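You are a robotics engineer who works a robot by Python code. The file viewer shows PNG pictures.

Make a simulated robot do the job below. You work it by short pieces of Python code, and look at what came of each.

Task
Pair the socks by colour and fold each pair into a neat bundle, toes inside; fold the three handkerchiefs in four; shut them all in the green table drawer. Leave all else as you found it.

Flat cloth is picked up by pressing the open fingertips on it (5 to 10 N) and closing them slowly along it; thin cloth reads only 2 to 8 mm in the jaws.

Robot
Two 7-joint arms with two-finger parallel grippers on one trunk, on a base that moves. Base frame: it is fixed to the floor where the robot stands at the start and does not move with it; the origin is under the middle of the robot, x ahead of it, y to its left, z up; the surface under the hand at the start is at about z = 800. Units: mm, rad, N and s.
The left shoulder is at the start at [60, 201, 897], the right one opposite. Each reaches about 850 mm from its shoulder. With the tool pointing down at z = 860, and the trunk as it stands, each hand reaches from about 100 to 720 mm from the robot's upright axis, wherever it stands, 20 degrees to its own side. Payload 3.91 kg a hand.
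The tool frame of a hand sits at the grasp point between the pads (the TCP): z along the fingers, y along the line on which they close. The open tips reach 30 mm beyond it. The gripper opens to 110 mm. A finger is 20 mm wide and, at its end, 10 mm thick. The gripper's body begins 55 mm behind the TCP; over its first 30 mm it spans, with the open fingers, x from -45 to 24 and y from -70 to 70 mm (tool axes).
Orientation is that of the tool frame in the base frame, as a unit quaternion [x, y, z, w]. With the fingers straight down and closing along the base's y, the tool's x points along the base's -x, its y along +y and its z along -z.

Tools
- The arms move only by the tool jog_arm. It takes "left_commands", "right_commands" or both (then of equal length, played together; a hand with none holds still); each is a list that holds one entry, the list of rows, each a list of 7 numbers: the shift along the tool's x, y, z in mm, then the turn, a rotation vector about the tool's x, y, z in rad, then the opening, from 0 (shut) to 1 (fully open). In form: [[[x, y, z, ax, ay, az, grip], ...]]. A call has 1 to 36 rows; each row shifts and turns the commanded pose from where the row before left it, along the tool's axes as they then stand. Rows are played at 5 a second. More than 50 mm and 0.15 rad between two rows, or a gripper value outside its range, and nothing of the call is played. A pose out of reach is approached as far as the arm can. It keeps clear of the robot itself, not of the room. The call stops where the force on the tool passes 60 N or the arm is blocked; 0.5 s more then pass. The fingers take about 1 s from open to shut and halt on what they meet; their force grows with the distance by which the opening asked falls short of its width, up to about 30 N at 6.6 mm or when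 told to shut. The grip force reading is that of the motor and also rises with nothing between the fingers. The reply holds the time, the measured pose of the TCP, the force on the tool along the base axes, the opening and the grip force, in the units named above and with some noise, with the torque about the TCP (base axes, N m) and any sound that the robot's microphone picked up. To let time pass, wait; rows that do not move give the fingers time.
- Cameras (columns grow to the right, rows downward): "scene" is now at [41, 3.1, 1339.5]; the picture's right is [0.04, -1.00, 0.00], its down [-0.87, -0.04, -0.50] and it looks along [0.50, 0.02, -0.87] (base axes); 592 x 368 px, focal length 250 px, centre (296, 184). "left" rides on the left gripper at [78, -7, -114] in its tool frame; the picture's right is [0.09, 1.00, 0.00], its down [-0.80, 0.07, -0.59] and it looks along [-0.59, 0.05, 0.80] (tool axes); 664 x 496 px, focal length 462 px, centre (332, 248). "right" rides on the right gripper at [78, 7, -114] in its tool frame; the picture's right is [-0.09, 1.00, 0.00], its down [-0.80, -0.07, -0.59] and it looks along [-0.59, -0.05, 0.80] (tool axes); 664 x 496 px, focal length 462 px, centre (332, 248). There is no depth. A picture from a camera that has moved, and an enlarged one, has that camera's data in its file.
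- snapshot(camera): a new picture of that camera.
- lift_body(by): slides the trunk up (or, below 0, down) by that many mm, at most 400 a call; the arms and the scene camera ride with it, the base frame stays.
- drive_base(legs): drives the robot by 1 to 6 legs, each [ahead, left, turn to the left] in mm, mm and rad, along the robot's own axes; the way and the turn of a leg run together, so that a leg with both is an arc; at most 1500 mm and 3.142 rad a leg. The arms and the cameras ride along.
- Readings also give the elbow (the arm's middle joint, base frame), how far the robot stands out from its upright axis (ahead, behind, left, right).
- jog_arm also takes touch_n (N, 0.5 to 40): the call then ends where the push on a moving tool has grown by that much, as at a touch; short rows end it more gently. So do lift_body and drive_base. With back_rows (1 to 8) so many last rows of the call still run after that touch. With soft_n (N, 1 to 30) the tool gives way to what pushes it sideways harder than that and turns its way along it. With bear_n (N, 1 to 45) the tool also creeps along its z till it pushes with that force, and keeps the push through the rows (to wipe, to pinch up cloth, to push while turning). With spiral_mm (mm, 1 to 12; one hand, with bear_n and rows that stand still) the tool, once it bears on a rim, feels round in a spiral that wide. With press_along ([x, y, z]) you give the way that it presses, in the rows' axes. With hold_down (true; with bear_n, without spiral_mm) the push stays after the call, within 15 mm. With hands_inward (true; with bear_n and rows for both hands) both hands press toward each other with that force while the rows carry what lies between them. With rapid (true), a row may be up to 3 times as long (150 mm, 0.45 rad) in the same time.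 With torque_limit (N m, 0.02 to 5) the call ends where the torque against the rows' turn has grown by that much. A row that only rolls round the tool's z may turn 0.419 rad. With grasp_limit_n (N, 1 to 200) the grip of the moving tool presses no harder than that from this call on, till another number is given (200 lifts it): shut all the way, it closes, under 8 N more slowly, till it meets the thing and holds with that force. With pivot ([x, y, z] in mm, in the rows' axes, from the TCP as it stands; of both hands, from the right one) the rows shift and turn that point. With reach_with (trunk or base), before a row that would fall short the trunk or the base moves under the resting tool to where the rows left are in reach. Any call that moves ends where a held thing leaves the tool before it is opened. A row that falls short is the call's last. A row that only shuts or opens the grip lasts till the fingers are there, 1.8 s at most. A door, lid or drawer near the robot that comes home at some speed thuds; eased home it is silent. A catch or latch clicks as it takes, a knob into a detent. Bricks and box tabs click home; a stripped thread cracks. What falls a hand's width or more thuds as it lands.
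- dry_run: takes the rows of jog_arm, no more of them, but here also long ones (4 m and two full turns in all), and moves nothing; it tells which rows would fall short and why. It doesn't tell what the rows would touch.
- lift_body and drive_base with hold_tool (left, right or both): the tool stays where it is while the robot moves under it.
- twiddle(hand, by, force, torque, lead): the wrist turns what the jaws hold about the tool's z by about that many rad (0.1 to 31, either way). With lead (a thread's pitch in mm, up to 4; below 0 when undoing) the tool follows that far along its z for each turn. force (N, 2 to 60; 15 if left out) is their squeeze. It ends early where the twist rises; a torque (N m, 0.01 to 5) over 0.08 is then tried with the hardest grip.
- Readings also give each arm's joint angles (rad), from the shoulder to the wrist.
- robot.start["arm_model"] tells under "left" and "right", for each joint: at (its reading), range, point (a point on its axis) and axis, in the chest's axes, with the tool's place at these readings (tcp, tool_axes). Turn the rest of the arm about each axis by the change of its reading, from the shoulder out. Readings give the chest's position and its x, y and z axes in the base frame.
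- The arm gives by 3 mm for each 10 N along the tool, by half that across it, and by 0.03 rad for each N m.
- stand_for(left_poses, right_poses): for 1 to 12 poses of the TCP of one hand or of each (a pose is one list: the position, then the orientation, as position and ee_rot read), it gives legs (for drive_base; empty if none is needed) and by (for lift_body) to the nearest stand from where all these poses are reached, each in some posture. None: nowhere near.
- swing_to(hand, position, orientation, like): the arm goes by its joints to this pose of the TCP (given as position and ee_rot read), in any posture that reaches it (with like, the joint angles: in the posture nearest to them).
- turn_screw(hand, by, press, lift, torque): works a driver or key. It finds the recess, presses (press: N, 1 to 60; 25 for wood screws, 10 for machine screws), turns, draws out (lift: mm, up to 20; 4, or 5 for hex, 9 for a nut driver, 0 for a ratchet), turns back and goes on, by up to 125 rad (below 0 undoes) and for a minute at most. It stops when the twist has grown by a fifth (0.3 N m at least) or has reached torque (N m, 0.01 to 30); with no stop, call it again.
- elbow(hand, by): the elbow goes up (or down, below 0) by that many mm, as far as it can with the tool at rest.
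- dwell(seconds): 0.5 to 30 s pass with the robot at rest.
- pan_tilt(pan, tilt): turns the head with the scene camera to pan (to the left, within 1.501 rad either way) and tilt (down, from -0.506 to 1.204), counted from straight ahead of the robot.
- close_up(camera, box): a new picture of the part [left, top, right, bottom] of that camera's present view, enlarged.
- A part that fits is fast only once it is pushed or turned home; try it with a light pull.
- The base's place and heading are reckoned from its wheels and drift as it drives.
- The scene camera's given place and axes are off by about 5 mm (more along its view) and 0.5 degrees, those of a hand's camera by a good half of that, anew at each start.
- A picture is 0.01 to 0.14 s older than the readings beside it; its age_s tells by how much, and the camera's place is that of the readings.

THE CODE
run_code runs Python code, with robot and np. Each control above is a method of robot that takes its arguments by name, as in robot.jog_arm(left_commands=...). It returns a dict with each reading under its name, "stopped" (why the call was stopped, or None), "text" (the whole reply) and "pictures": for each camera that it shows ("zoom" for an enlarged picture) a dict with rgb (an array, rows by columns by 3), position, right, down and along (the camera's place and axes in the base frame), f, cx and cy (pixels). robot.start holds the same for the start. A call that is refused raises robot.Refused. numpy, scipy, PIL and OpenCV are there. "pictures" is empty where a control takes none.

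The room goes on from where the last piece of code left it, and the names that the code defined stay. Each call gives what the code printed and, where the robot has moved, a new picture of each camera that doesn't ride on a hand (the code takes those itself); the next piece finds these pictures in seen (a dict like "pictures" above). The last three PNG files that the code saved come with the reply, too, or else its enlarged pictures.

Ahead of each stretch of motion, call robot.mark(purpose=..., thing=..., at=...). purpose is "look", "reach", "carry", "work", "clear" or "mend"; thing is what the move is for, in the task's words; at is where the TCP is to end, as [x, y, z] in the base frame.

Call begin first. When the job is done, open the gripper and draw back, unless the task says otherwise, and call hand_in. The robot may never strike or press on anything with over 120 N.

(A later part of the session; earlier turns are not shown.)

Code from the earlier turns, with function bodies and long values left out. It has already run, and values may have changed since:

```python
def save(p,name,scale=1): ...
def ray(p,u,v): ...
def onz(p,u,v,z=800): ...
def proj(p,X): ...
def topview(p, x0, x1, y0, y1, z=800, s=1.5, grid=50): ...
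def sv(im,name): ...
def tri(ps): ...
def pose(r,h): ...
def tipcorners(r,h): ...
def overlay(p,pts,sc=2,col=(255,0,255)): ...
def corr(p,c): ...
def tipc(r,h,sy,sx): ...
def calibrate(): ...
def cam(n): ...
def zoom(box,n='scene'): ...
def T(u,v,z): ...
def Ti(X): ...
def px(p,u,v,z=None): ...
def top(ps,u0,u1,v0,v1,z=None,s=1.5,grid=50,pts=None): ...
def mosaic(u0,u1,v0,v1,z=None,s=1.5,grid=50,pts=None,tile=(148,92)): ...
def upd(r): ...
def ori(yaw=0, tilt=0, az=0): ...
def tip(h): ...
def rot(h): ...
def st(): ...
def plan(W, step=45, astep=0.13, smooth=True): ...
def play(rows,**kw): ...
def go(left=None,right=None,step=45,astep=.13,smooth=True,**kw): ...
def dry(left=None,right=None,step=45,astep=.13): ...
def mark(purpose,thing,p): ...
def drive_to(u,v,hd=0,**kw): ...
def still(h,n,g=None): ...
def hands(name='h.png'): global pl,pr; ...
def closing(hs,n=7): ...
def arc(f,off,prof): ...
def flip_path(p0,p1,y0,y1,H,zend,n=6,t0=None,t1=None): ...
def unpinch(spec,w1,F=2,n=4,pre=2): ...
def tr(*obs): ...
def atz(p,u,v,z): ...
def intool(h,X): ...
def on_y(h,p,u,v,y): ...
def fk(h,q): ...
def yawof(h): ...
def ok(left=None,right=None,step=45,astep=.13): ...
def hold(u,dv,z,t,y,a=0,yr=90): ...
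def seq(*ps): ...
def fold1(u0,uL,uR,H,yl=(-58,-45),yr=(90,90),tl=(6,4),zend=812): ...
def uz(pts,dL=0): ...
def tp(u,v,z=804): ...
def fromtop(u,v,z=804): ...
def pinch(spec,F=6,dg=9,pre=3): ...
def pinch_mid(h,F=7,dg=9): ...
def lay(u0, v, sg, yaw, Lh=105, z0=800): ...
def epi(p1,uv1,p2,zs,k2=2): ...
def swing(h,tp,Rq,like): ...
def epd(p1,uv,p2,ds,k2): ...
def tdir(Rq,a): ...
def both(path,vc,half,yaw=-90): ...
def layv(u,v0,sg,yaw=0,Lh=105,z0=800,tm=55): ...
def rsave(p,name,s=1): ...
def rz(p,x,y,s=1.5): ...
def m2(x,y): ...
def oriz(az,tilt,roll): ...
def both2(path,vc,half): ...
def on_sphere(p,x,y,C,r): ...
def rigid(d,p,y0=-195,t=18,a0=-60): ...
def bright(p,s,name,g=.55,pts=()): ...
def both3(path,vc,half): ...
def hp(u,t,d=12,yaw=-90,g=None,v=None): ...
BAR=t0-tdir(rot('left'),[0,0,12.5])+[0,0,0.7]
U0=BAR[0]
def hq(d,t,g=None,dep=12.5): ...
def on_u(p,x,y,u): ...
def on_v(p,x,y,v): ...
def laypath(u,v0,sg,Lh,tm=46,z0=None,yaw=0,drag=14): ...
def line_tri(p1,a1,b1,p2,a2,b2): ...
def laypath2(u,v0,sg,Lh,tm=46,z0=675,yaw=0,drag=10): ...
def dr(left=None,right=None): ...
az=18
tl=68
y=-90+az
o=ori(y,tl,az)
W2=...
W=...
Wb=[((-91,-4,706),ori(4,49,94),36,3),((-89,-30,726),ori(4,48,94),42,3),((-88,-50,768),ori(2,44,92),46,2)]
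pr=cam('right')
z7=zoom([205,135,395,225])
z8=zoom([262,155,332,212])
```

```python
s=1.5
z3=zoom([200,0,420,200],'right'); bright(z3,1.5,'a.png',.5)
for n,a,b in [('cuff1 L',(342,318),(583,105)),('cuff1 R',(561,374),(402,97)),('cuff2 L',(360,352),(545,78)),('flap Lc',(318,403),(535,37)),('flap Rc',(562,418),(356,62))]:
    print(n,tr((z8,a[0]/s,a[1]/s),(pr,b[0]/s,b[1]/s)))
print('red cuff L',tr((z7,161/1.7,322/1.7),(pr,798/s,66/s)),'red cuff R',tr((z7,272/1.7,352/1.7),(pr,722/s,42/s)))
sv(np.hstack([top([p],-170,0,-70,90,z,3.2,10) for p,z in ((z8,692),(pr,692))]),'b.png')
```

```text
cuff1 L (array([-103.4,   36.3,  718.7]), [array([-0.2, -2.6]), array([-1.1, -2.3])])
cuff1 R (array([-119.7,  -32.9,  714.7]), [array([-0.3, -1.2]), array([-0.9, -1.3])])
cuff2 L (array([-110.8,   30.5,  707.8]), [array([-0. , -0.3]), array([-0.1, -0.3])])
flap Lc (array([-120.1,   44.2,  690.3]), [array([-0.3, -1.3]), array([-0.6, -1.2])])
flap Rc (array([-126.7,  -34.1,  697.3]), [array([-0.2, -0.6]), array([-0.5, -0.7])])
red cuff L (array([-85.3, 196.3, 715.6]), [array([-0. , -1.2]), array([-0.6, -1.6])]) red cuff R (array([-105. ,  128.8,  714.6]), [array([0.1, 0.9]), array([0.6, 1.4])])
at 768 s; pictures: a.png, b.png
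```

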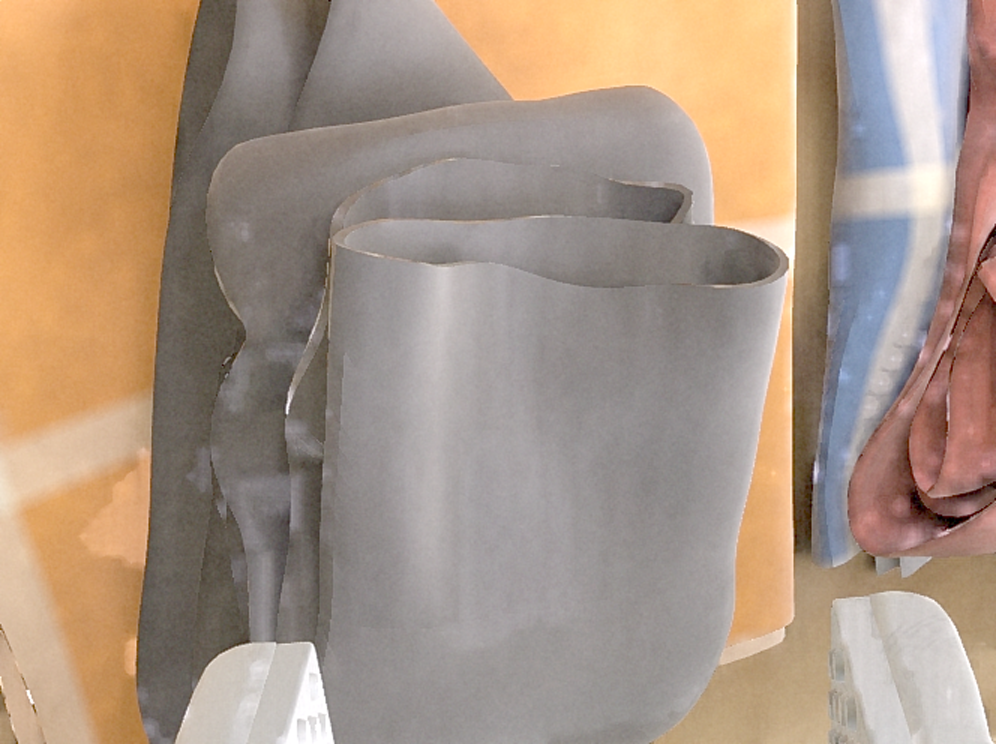

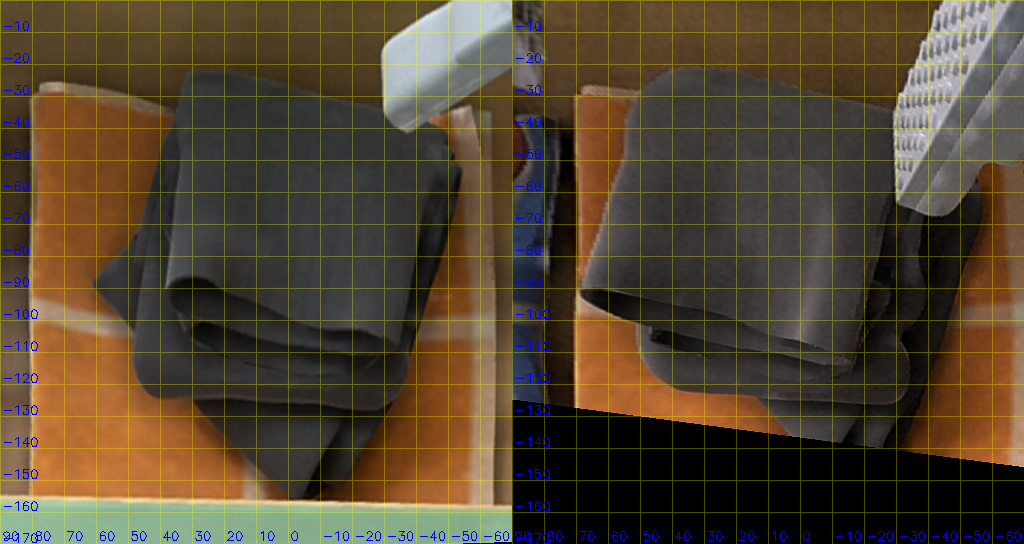

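```python
print(U0,BAR)
for d,t in ((248,10),(200,18),(125,35),(50,56),(0,58)): print(d,np.round(hq(d,t)[0],1))
A=[((-105,-85,815),ori(-20,28,75),40),((-150,-100,830),ori(-65,8,40),30)]
B=[((-225,-30,815),ori(-88,8,0),27),(hq(248,10)[0]+[-8,0,55],hq(248,10)[1],27),hq(248,10,27)]
C=[hq(200,18),hq(125,35),hq(50,56),hq(0,58)]
print('right',dr(right=A+B+C))
AL=[((-110,200,905),ori(-75,3,0),50),((-225,40,830),ori(-88,8,0),27)]
print('left',dr(left=AL+B[1:]+C))
z9=zoom([315,160,390,220]); bright(z9,1.5,'a.png',.8)
```

```text
5.056103779173194 [  5.05610378  11.5804271  717.01848269]
248 [-240.8   16.5  704.7]
200 [-191.1   15.5  705.1]
125 [-112.8   14.   706.8]
50 [-34.6  12.5 710. ]
0 [ 15.7  11.5 710.4]
right right hand would fall short: row 9, 10, 11, 12, 13, 14, 15, 16, 17, 18, 19, 20, 21, 22, 23 (row 9: joint 6, 7 at its end (1 is at the shoulder); short
left every row is in reach
at 768 s; pictures: scene, a.png
```

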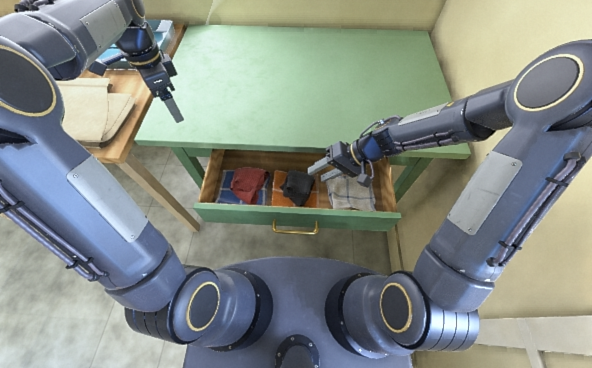

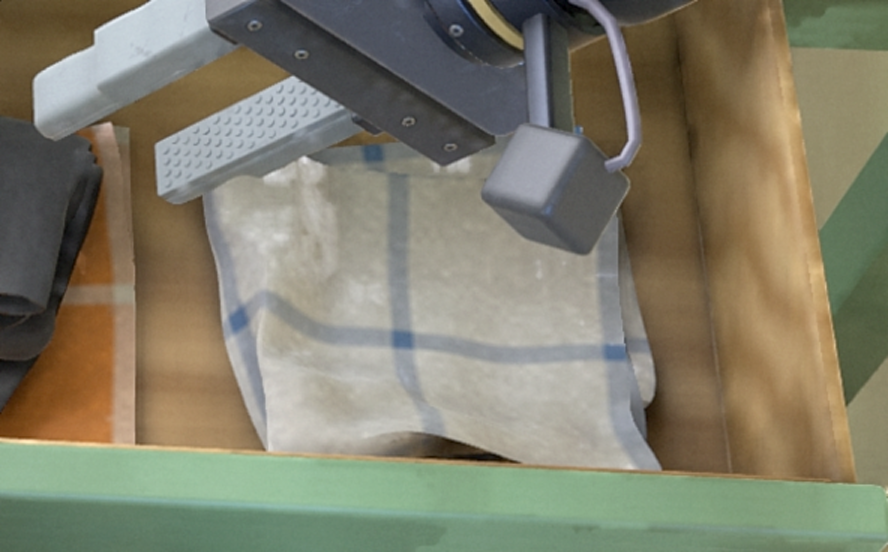

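```python
WR=[((-86,-90,820),ori(0,34,90),55),((-75,-200,880),ori(-6,16,90),65,3)]
WL=[((-70,230,915),ori(-70,2,0),65),((-140,120,880),ori(-86,4,0),45,3)]
if ok(left=WL,right=WR):
    mark('reach','green table drawer',(-241,16,705))
    go(left=WL,right=WR)
st(); pl=cam('left'); bright(pl,1.5,'a.png',.8); pr=cam('right'); bright(pr,1.5,'b.png',.8); z9=zoom([315,160,390,220]); bright(z9,1.5,'c.png',.8)
```

```text
left tip [-139.5  120.4  880.1] z [ 0.07 -0.   -1.  ] w 45.5 gf 0.1 F [ 0.5 -0.1  1.1] elb [-387.  275. 1262.] q [-0.51  0.19 -0.11  2.04 -0.39  1.02 -0.88]
right tip [ -75.1 -199.2  880.2] z [ 0.    0.28 -0.96] w 65.4 gf 0.0 F [ 0.9  0.2 -0.3] elb [-342. -215. 1263.] q [-0.83  0.45 -1.05  1.8  -2.78 -1.12  2.91]
t 770.2 stopped None out [480.0, 290.0, 360.0, 310.0] base [-502.  -13.    0.] chest z 939.6
at 770 s; pictures: scene, a.png, b.png, c.png
```

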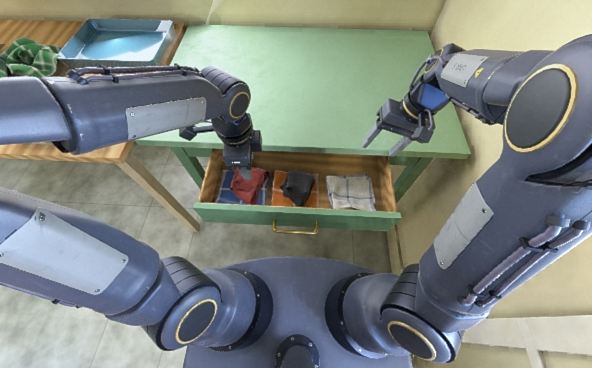

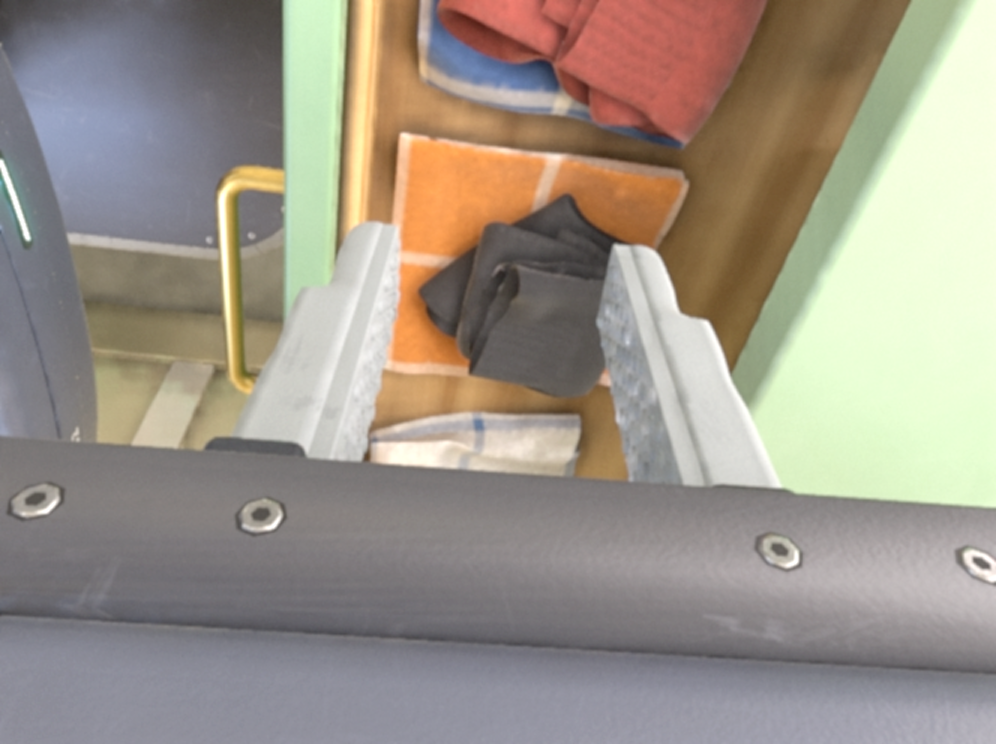

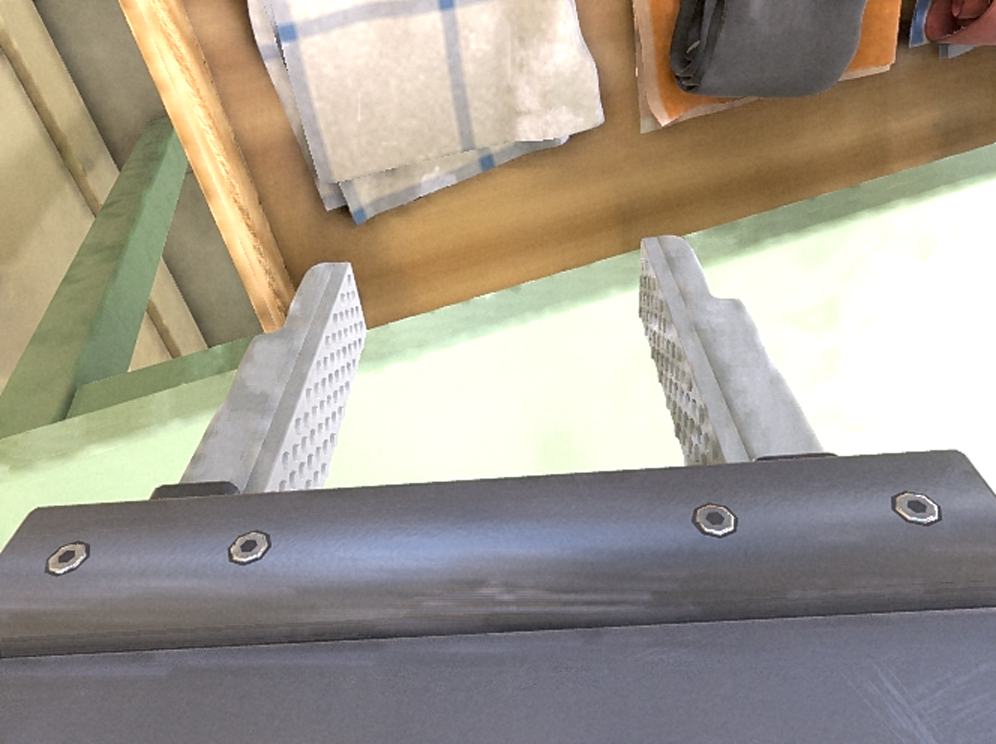

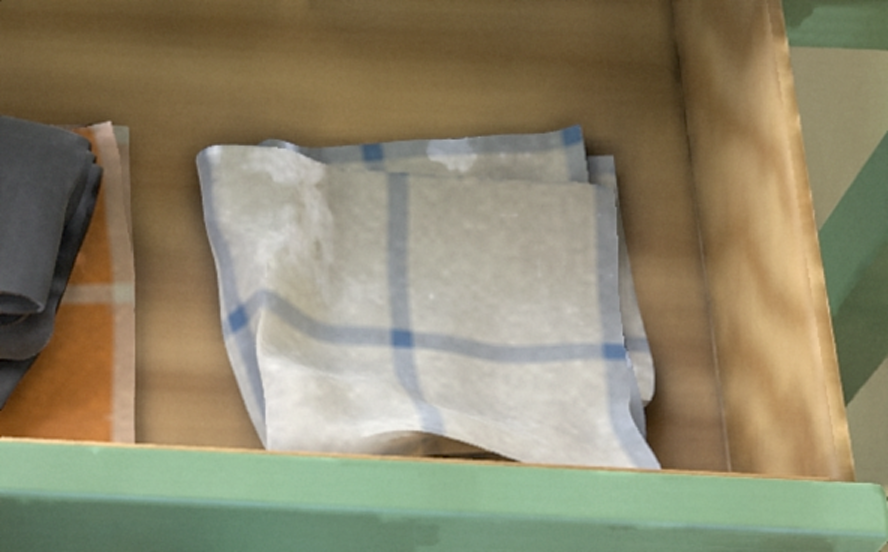

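```python
z6=zoom([255,110,435,280],'left'); bright(z6,1.5,'a.png',.5)
print(Ti(z6['position']))
z10=zoom([270,0,520,130],'left'); bright(z10,1.5,'b.png',.8)
z11=zoom([225,155,280,208]); bright(z11,1.5,'c.png',.7)
```

```text
[-161.73377322  192.07874481 1015.89994077]
at 770 s; pictures: a.png, b.png, c.png
```

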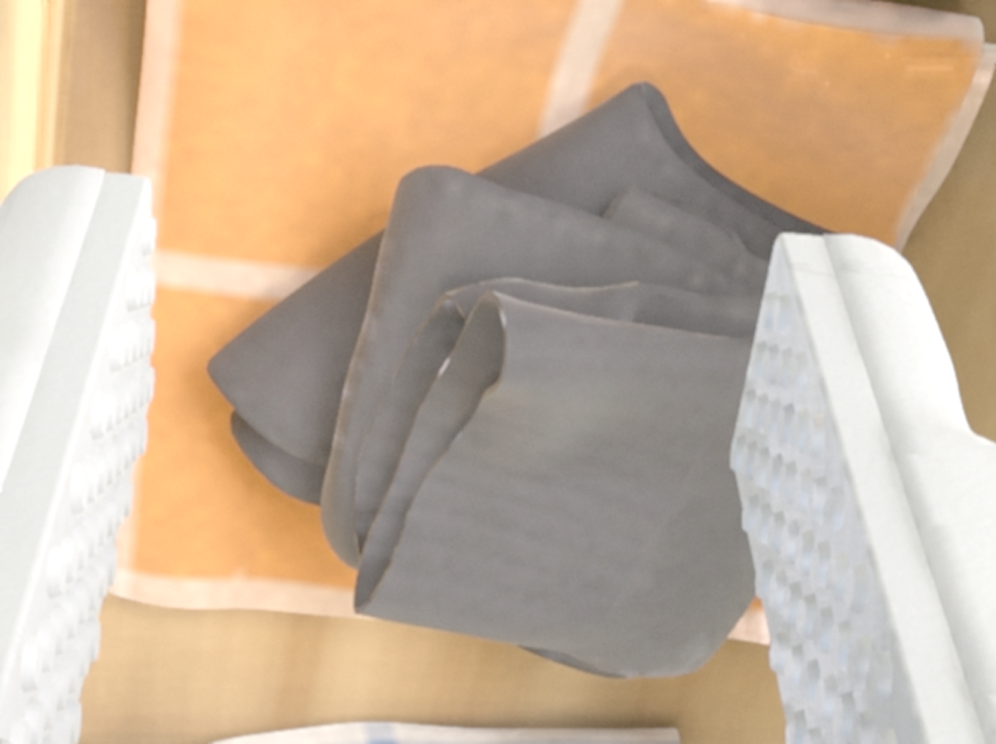

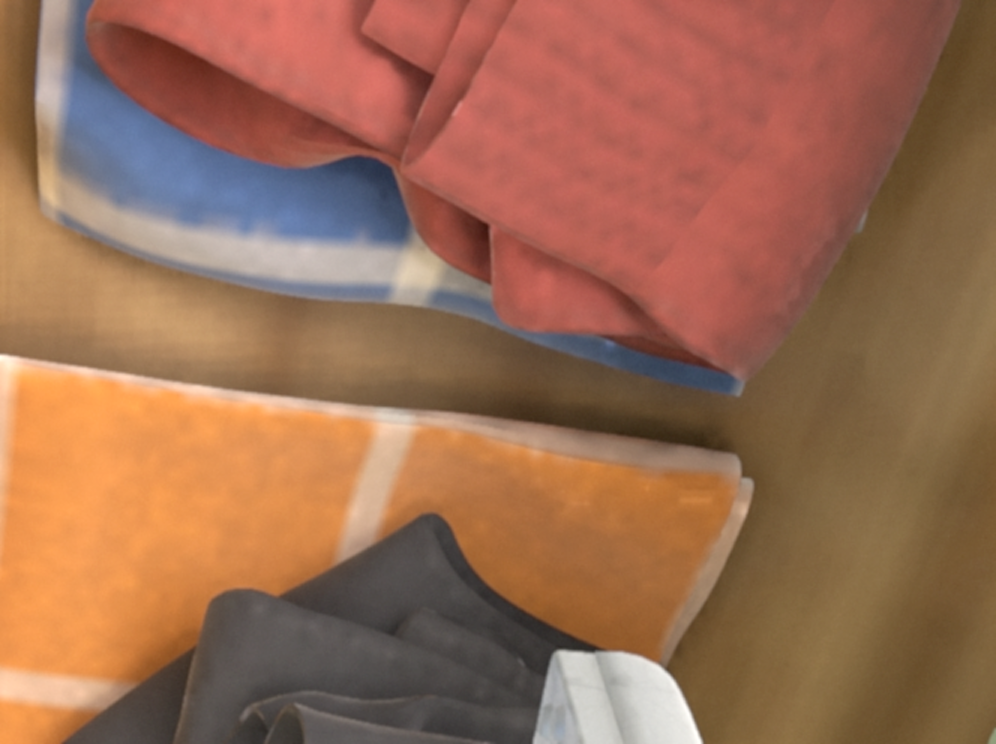

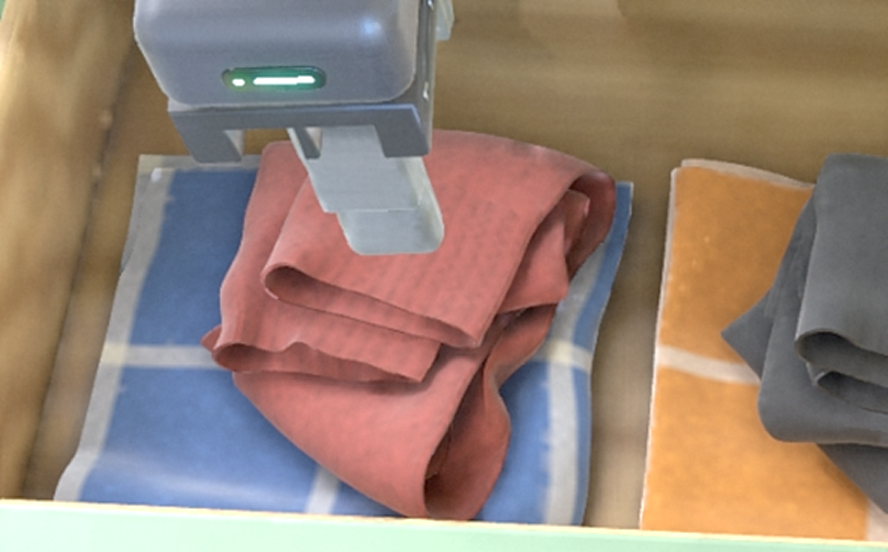

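```python
h0=hq(248,10,27)
WL=[((-215,50,845),ori(-89,8,0),30),(h0[0]+[-9,0,85],h0[1],27,2)]
if ok(left=WL):
    go(left=WL)
st(); pl=cam('left'); bright(pl,1.5,'a.png',.8)
```

```text
left tip [-250.4   16.   788.9] z [ 0.17  0.   -0.99] w 26.5 gf 0.1 F [ 0.1 -0.1  0.8] elb [-360.  193. 1268.] q [-0.93  0.42 -0.02  2.38 -0.62  0.62 -0.15]
right tip [ -75.1 -199.5  880.2] z [ 0.    0.28 -0.96] w 65.4 gf 0.2 F [ 1.1  0.3 -0.5] elb [-342. -215. 1263.] q [-0.83  0.45 -1.05  1.8  -2.78 -1.12  2.91]
t 771.7 stopped None out [480.0, 290.0, 300.0, 310.0] base [-502.  -13.    0.] chest z 939.5
at 772 s; pictures: scene, a.png
```

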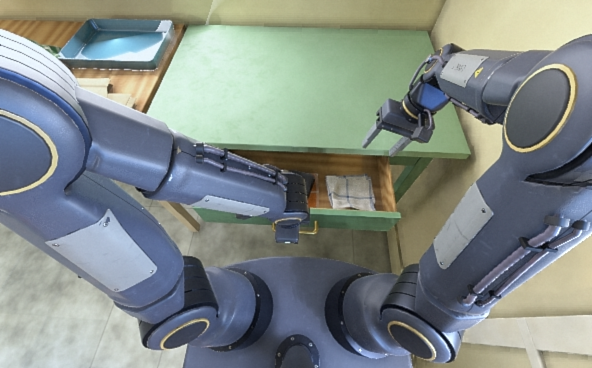

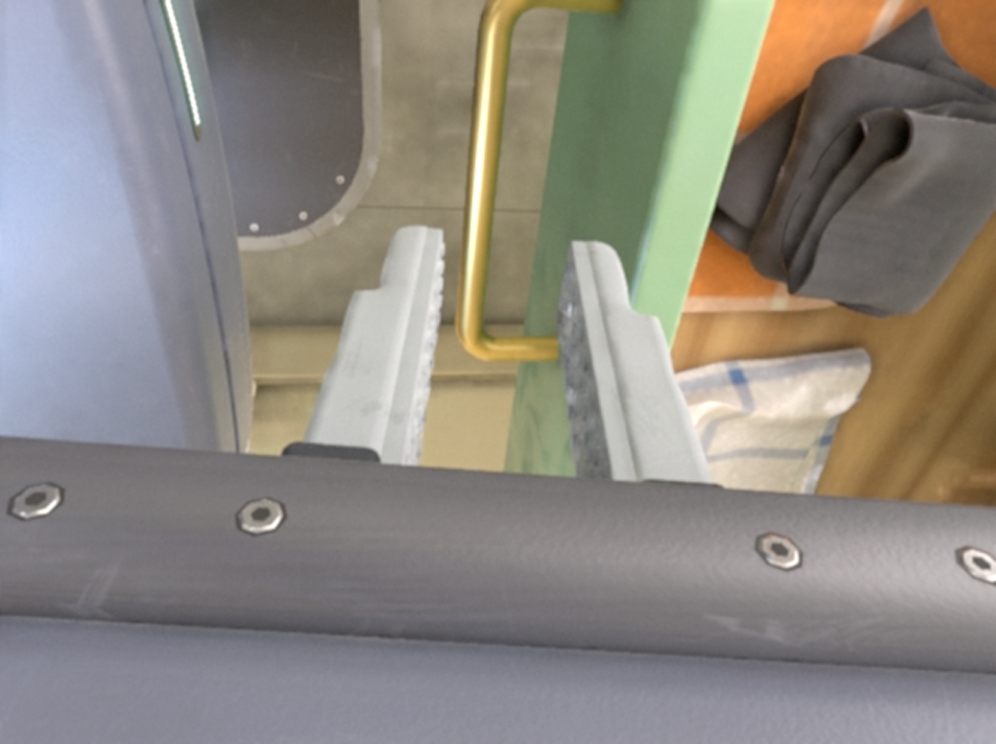

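```python
s=1.5
print([px(pl,x/s,y_/s,717).round(1) for x,y_ in ((495,40),(482,190),(471,320))])
print('nose crest',tr((z9,265/s,298/s),(pl,748/s,408/s)),'nose blue',tr((z9,237/s,320/s),(pl,738/s,377/s)))
print('dark cuff L',tr((z8,342/s,318/s),(pl,897/s,108/s)))
```

```text
[array([-241.9,   47.8,  717. ]), array([-242.7,    4.2,  717. ]), array([-243.5,  -44.1,  717. ])]
nose crest (array([-106.2, -108.1,  699.1]), [array([0.1, 0.4]), array([ 0.3, -0. ])]) nose blue (array([-107.5, -100.2,  685.5]), [array([-0.1, -0.2]), array([-0.2,  0. ])])
dark cuff L (array([-106.6,   34.9,  718.5]), [array([2.5, 3.5]), array([ 4.6, -2.1])])
at 772 s; pictures: none, as the robot has not moved
```

```python
h0=hq(248,10,27)
WL=[(h0[0]+[-4,0,25],h0[1],27,2),(h0[0],h0[1],25,2)]
WR=[((-62,-270,910),ori(-10,8,90),75),((-45,-330,930),ori(-14,2,90),85)]
C=[hq(243,11,18)+(2,),hq(200,19,17)+(4,),hq(125,37,16)+(6,),hq(50,57,16)+(6,),hq(22,60,16)+(3,)]
E=[hq(-14,61,16)+(9,)]
if ok(left=WL,right=WR) and ok(left=WL+C+E):
    go(left=WL,right=WR)
    mark('work','green table drawer',hq(0,60)[0])
    r=go(left=C[:3]); st(); pl=cam('left'); bright(pl,1.2,'c.png',.8)
    if not r['stopped']: go(left=C[3:])
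st(); pl=cam('left'); bright(pl,1.5,'a.png',.8)
```

```text
left tip [-118.1   15.1  705.5] z [ 0.59 -0.01 -0.81] w 19.3 gf 7.3 F [-15.3   2.9  -3.4] elb [-450. -102. 1109.] q [-1.6   1.4  -0.98  2.34 -0.69 -0.41  0.21]
right tip [ -45.5 -330.2  930.4] z [ 0.    0.03 -1.  ] w 85.4 gf 0.2 F [ 1.1  0.6 -0.1] elb [-282. -142. 1229.] q [-0.8   0.75 -1.55  1.52 -2.63 -1.38  2.69]
t 775.9 stopped None out [510.0, 290.0, 290.0, 380.0] base [-502.  -13.    0.] chest z 939.8
left tip [ -8.1  12.1 708.1] z [ 0.86 -0.01 -0.51] w 19.2 gf 10.4 F [-16.1   2.4 -13.3] elb [-288.  -48. 1124.] q [-1.08  1.3  -0.58  2.15  0.6  -0.81 -1.29]
right tip [ -45.1 -330.2  930.1] z [ 0.    0.03 -1.  ] w 85.4 gf 0.0 F [1.  0.5 0.1] elb [-282. -142. 1230.] q [-0.8   0.75 -1.55  1.52 -2.63 -1.38  2.69]
t 780.1 stopped None out [510.0, 290.0, 300.0, 380.0] base [-502.  -13.    0.] chest z 940.1
at 780 s; pictures: scene, c.png, a.png
```

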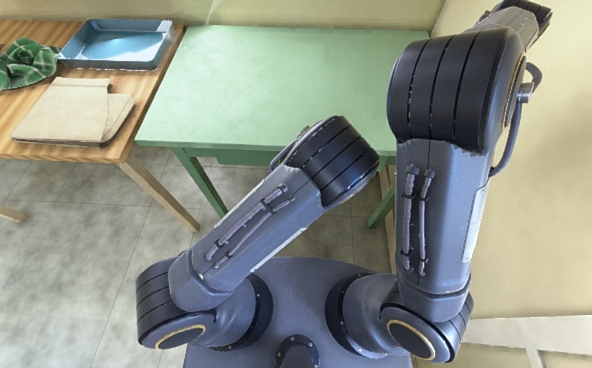

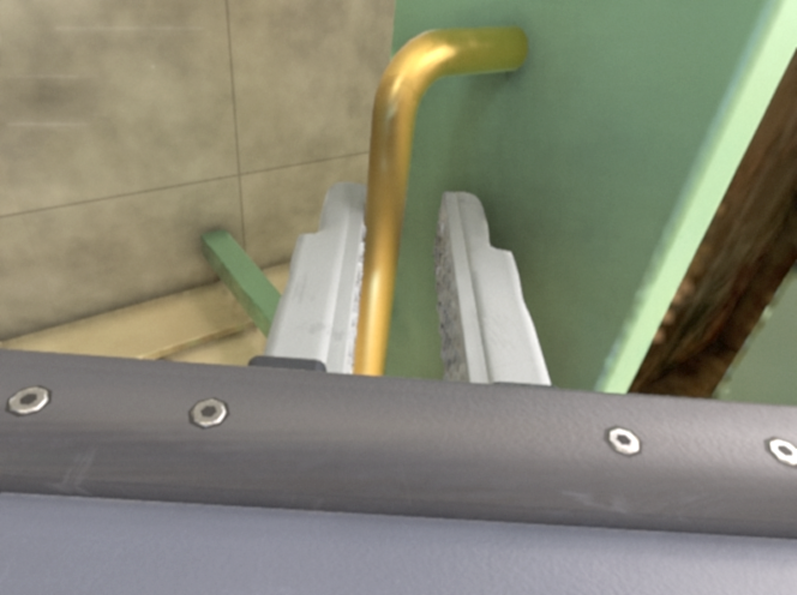

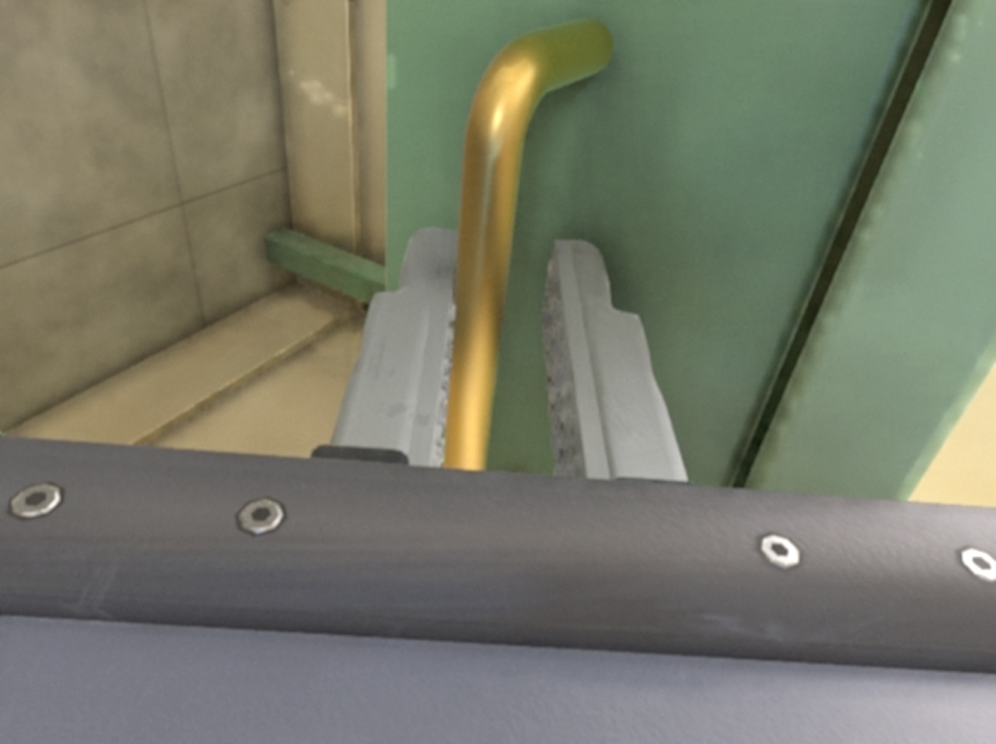

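```python
print([px(pl,x/s,y_/s,717).round(1) for x,y_ in ((493,160),(480,300),(467,450))])
r=go(left=[hq(-18,61,16)+(10,)],touch_n=12)
print(r['text'][:60]); print([l for l in r['text'].split('\n') if 'sound' in l.lower() or 'heard' in l.lower()])
st(); pl=cam('left'); bright(pl,1.5,'a.png',.8)
print([px(pl,x/s,y_/s,717).round(1) for x,y_ in ((493,160),(480,300),(467,450))])
```

```text
[array([-30.7,  44.4, 717. ]), array([-31.4,  17.6, 717. ]), array([-32. , -20.8, 717. ])]
time_s: 782.4
left_position: [332.6, 81.6, 723.5]
left_ee_ro
['heard: thud']
left tip [ 28.9  11.6 708.7] z [ 0.87 -0.   -0.49] w 20.4 gf 13.9 F [-25.8   4.9 -17.4] elb [-271.  -42. 1117.] q [-1.02  1.31 -0.62  2.05  0.57 -0.76 -1.31]
right tip [ -45.6 -330.1  930.3] z [ 0.    0.03 -1.  ] w 85.4 gf 0.0 F [1.  0.4 0. ] elb [-282. -142. 1230.] q [-0.81  0.75 -1.55  1.52 -2.63 -1.38  2.69]
t 782.4 stopped None out [540.0, 290.0, 300.0, 380.0] base [-502.  -13.    0.] chest z 940.1
[array([  6.1,  43.5, 717. ]), array([  5.6,  16.7, 717. ]), array([  5.4, -21.9, 717. ])]
at 782 s; pictures: scene, a.png
```

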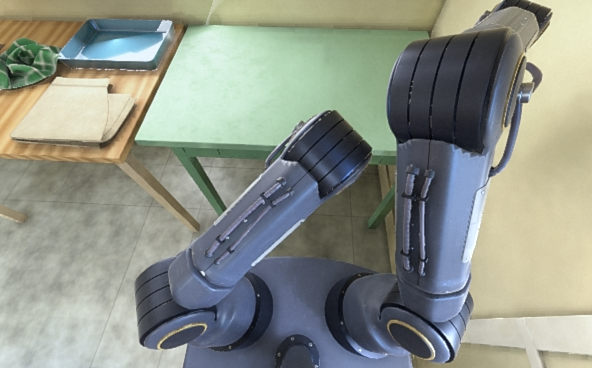

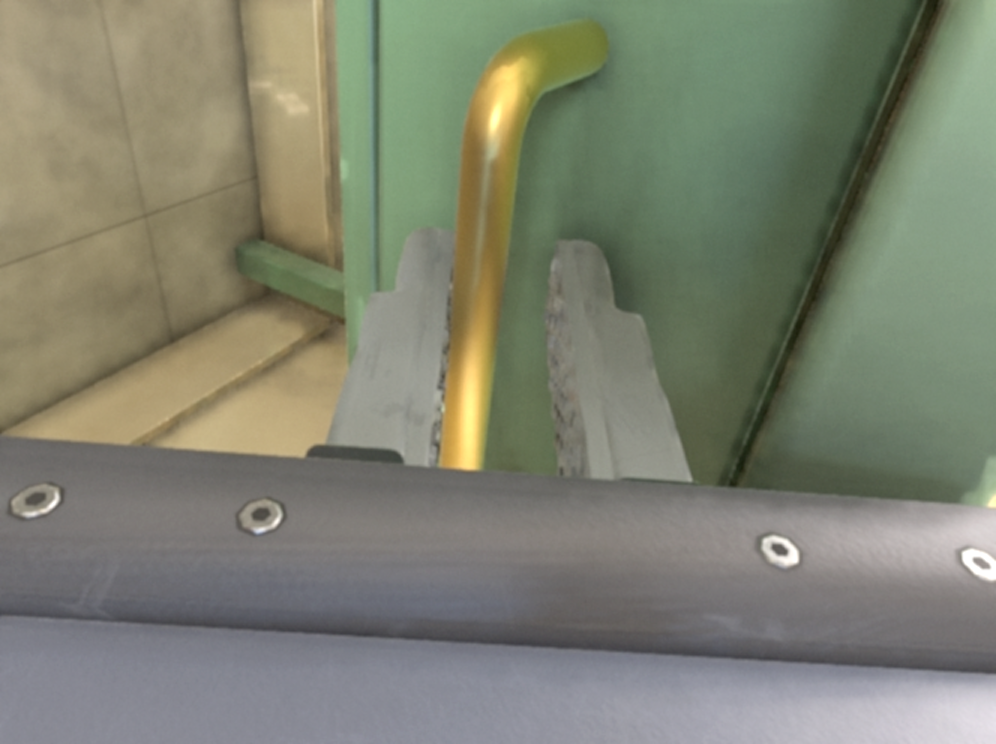

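```python
mark('clear','green table drawer',(-130,150,850))
play({'left':[[0,-6,-4,0,0,0,24/110],[0,-2,-8,0,0,0,30/110],[0,0,-25,0,0,0,34/110],[0,0,-35,0,0,0,44/110]]})
st()
WL=[((-85,50,790),ori(-84,46,0),70,3),((-110,170,880),ori(-70,16,0),100),((-110,260,915),ori(-58,4,0),110,2)]
WR=[((-46,-330,930),None,95),((-50,-330,930),None,105),((-55,-330,930),None,110)]
if ok(left=WL,right=WR): go(left=WL,right=WR)
st(); ps=cam('scene'); save(ps,'a.png',2); z7=zoom([170,120,430,230]); bright(z7,1.7,'b.png',.7)
```

```text
left tip [-26.5  11.1 743.2] z [ 0.89 -0.01 -0.46] w 43.9 gf 0.0 F [-0.6  0.1  0.9] elb [-312.  -40. 1151.] q [-1.14  1.21 -0.57  2.24  0.66 -0.86 -1.33]
right tip [ -45.4 -330.2  929.9] z [-0.    0.03 -1.  ] w 85.4 gf 0.0 F [ 1.2  0.4 -0.1] elb [-282. -142. 1229.] q [-0.8   0.75 -1.55  1.52 -2.63 -1.39  2.69]
t 784.2 stopped None out [510.0, 290.0, 300.0, 380.0] base [-502.  -13.    0.] chest z 939.6
left tip [-111.3  259.6  916.3] z [ 0.07  0.01 -1.  ] w 110.0 gf 0.0 F [ 0.6 -0.4  1.2] elb [-372.   92. 1256.] q [-1.23  0.68 -1.75  1.88  0.43  1.17 -1.63]
right tip [ -55.2 -329.6  930.1] z [ 0.    0.04 -1.  ] w 110.0 gf 0.1 F [1.  0.5 0. ] elb [-259. -103. 1203.] q [-0.81  0.9  -1.75  1.56 -2.45 -1.48  2.52]
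t 787.1 stopped None out [500.0, 290.0, 360.0, 390.0] base [-502.  -13.    0.] chest z 940.1
at 787 s; pictures: scene, a.png, b.png
```

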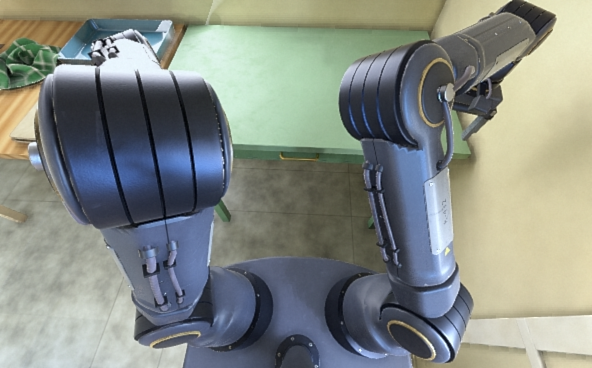

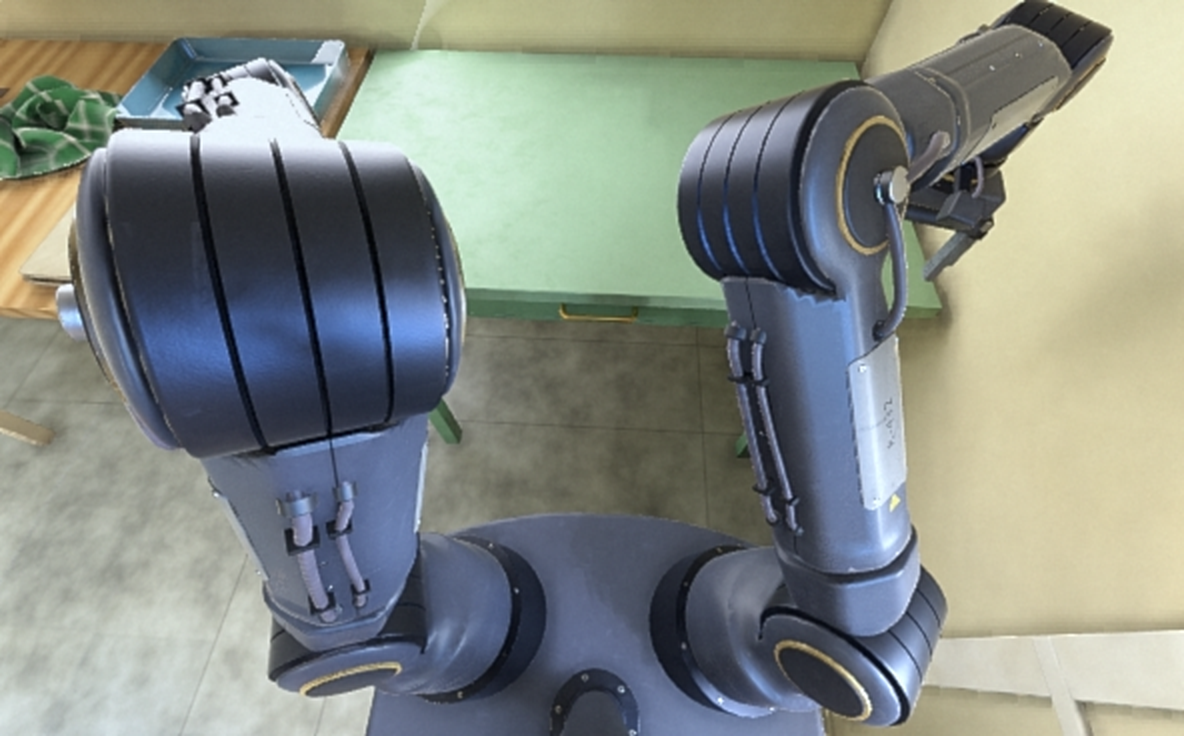

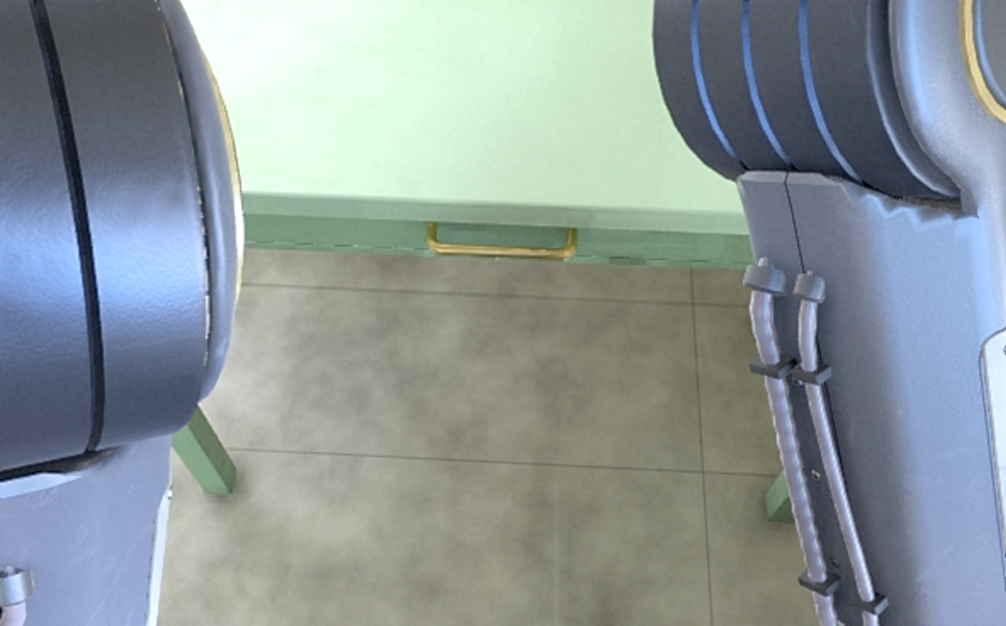

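```python
z8=zoom([265,138,335,175]); bright(z8,1.5,'a.png',.7)
print([px(z7,x/1.7,y_/1.7,717).round(1) for x,y_ in ((450,250),(500,252),(555,255))])
hands('b.png')
```

```text
[array([  4.2,  42.6, 717. ]), array([3.50e+00, 3.00e-01, 7.17e+02]), array([  1.9, -46.1, 717. ])]
at 787 s; pictures: a.png, b.png
```

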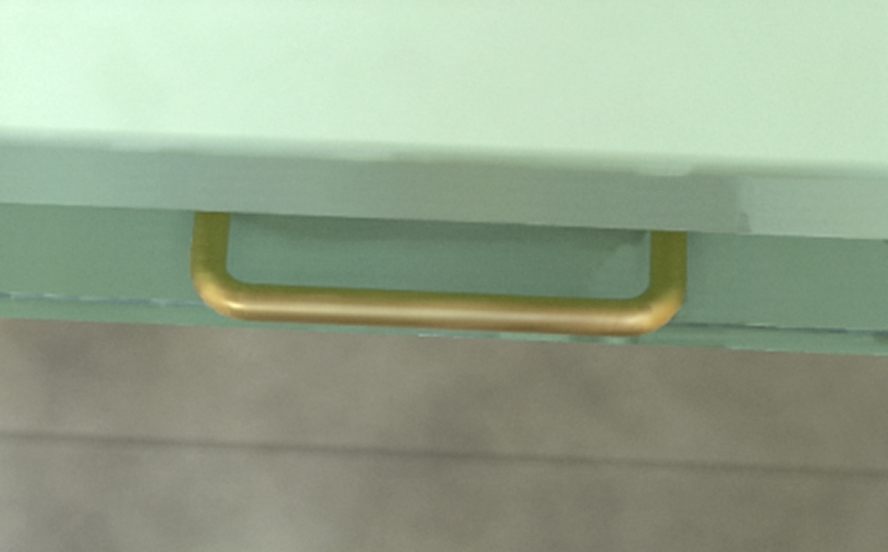

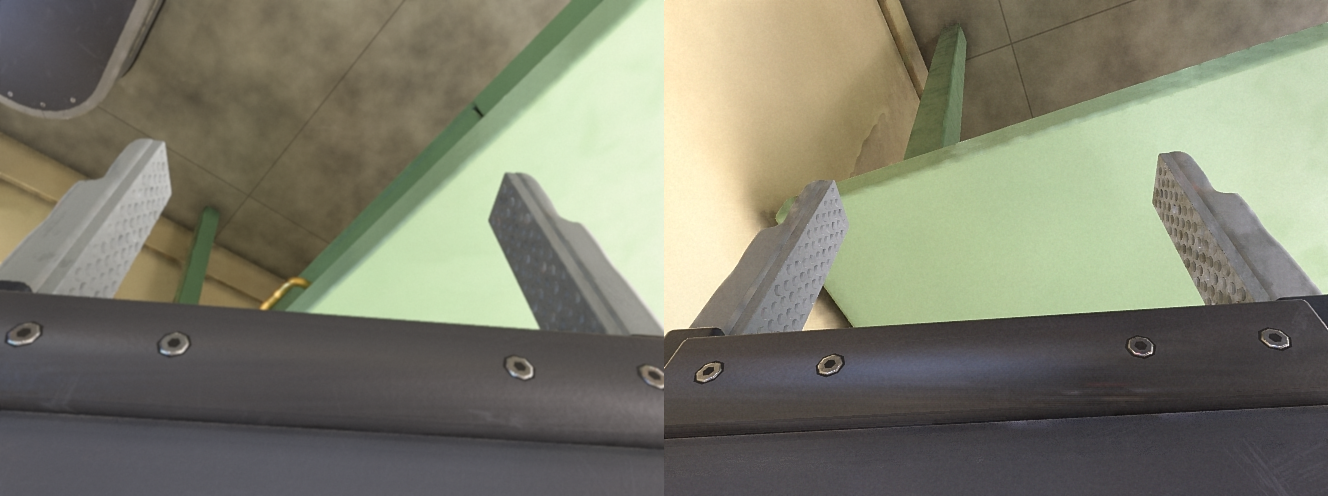

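Request:
hand_in()

```text
Handed in.
```

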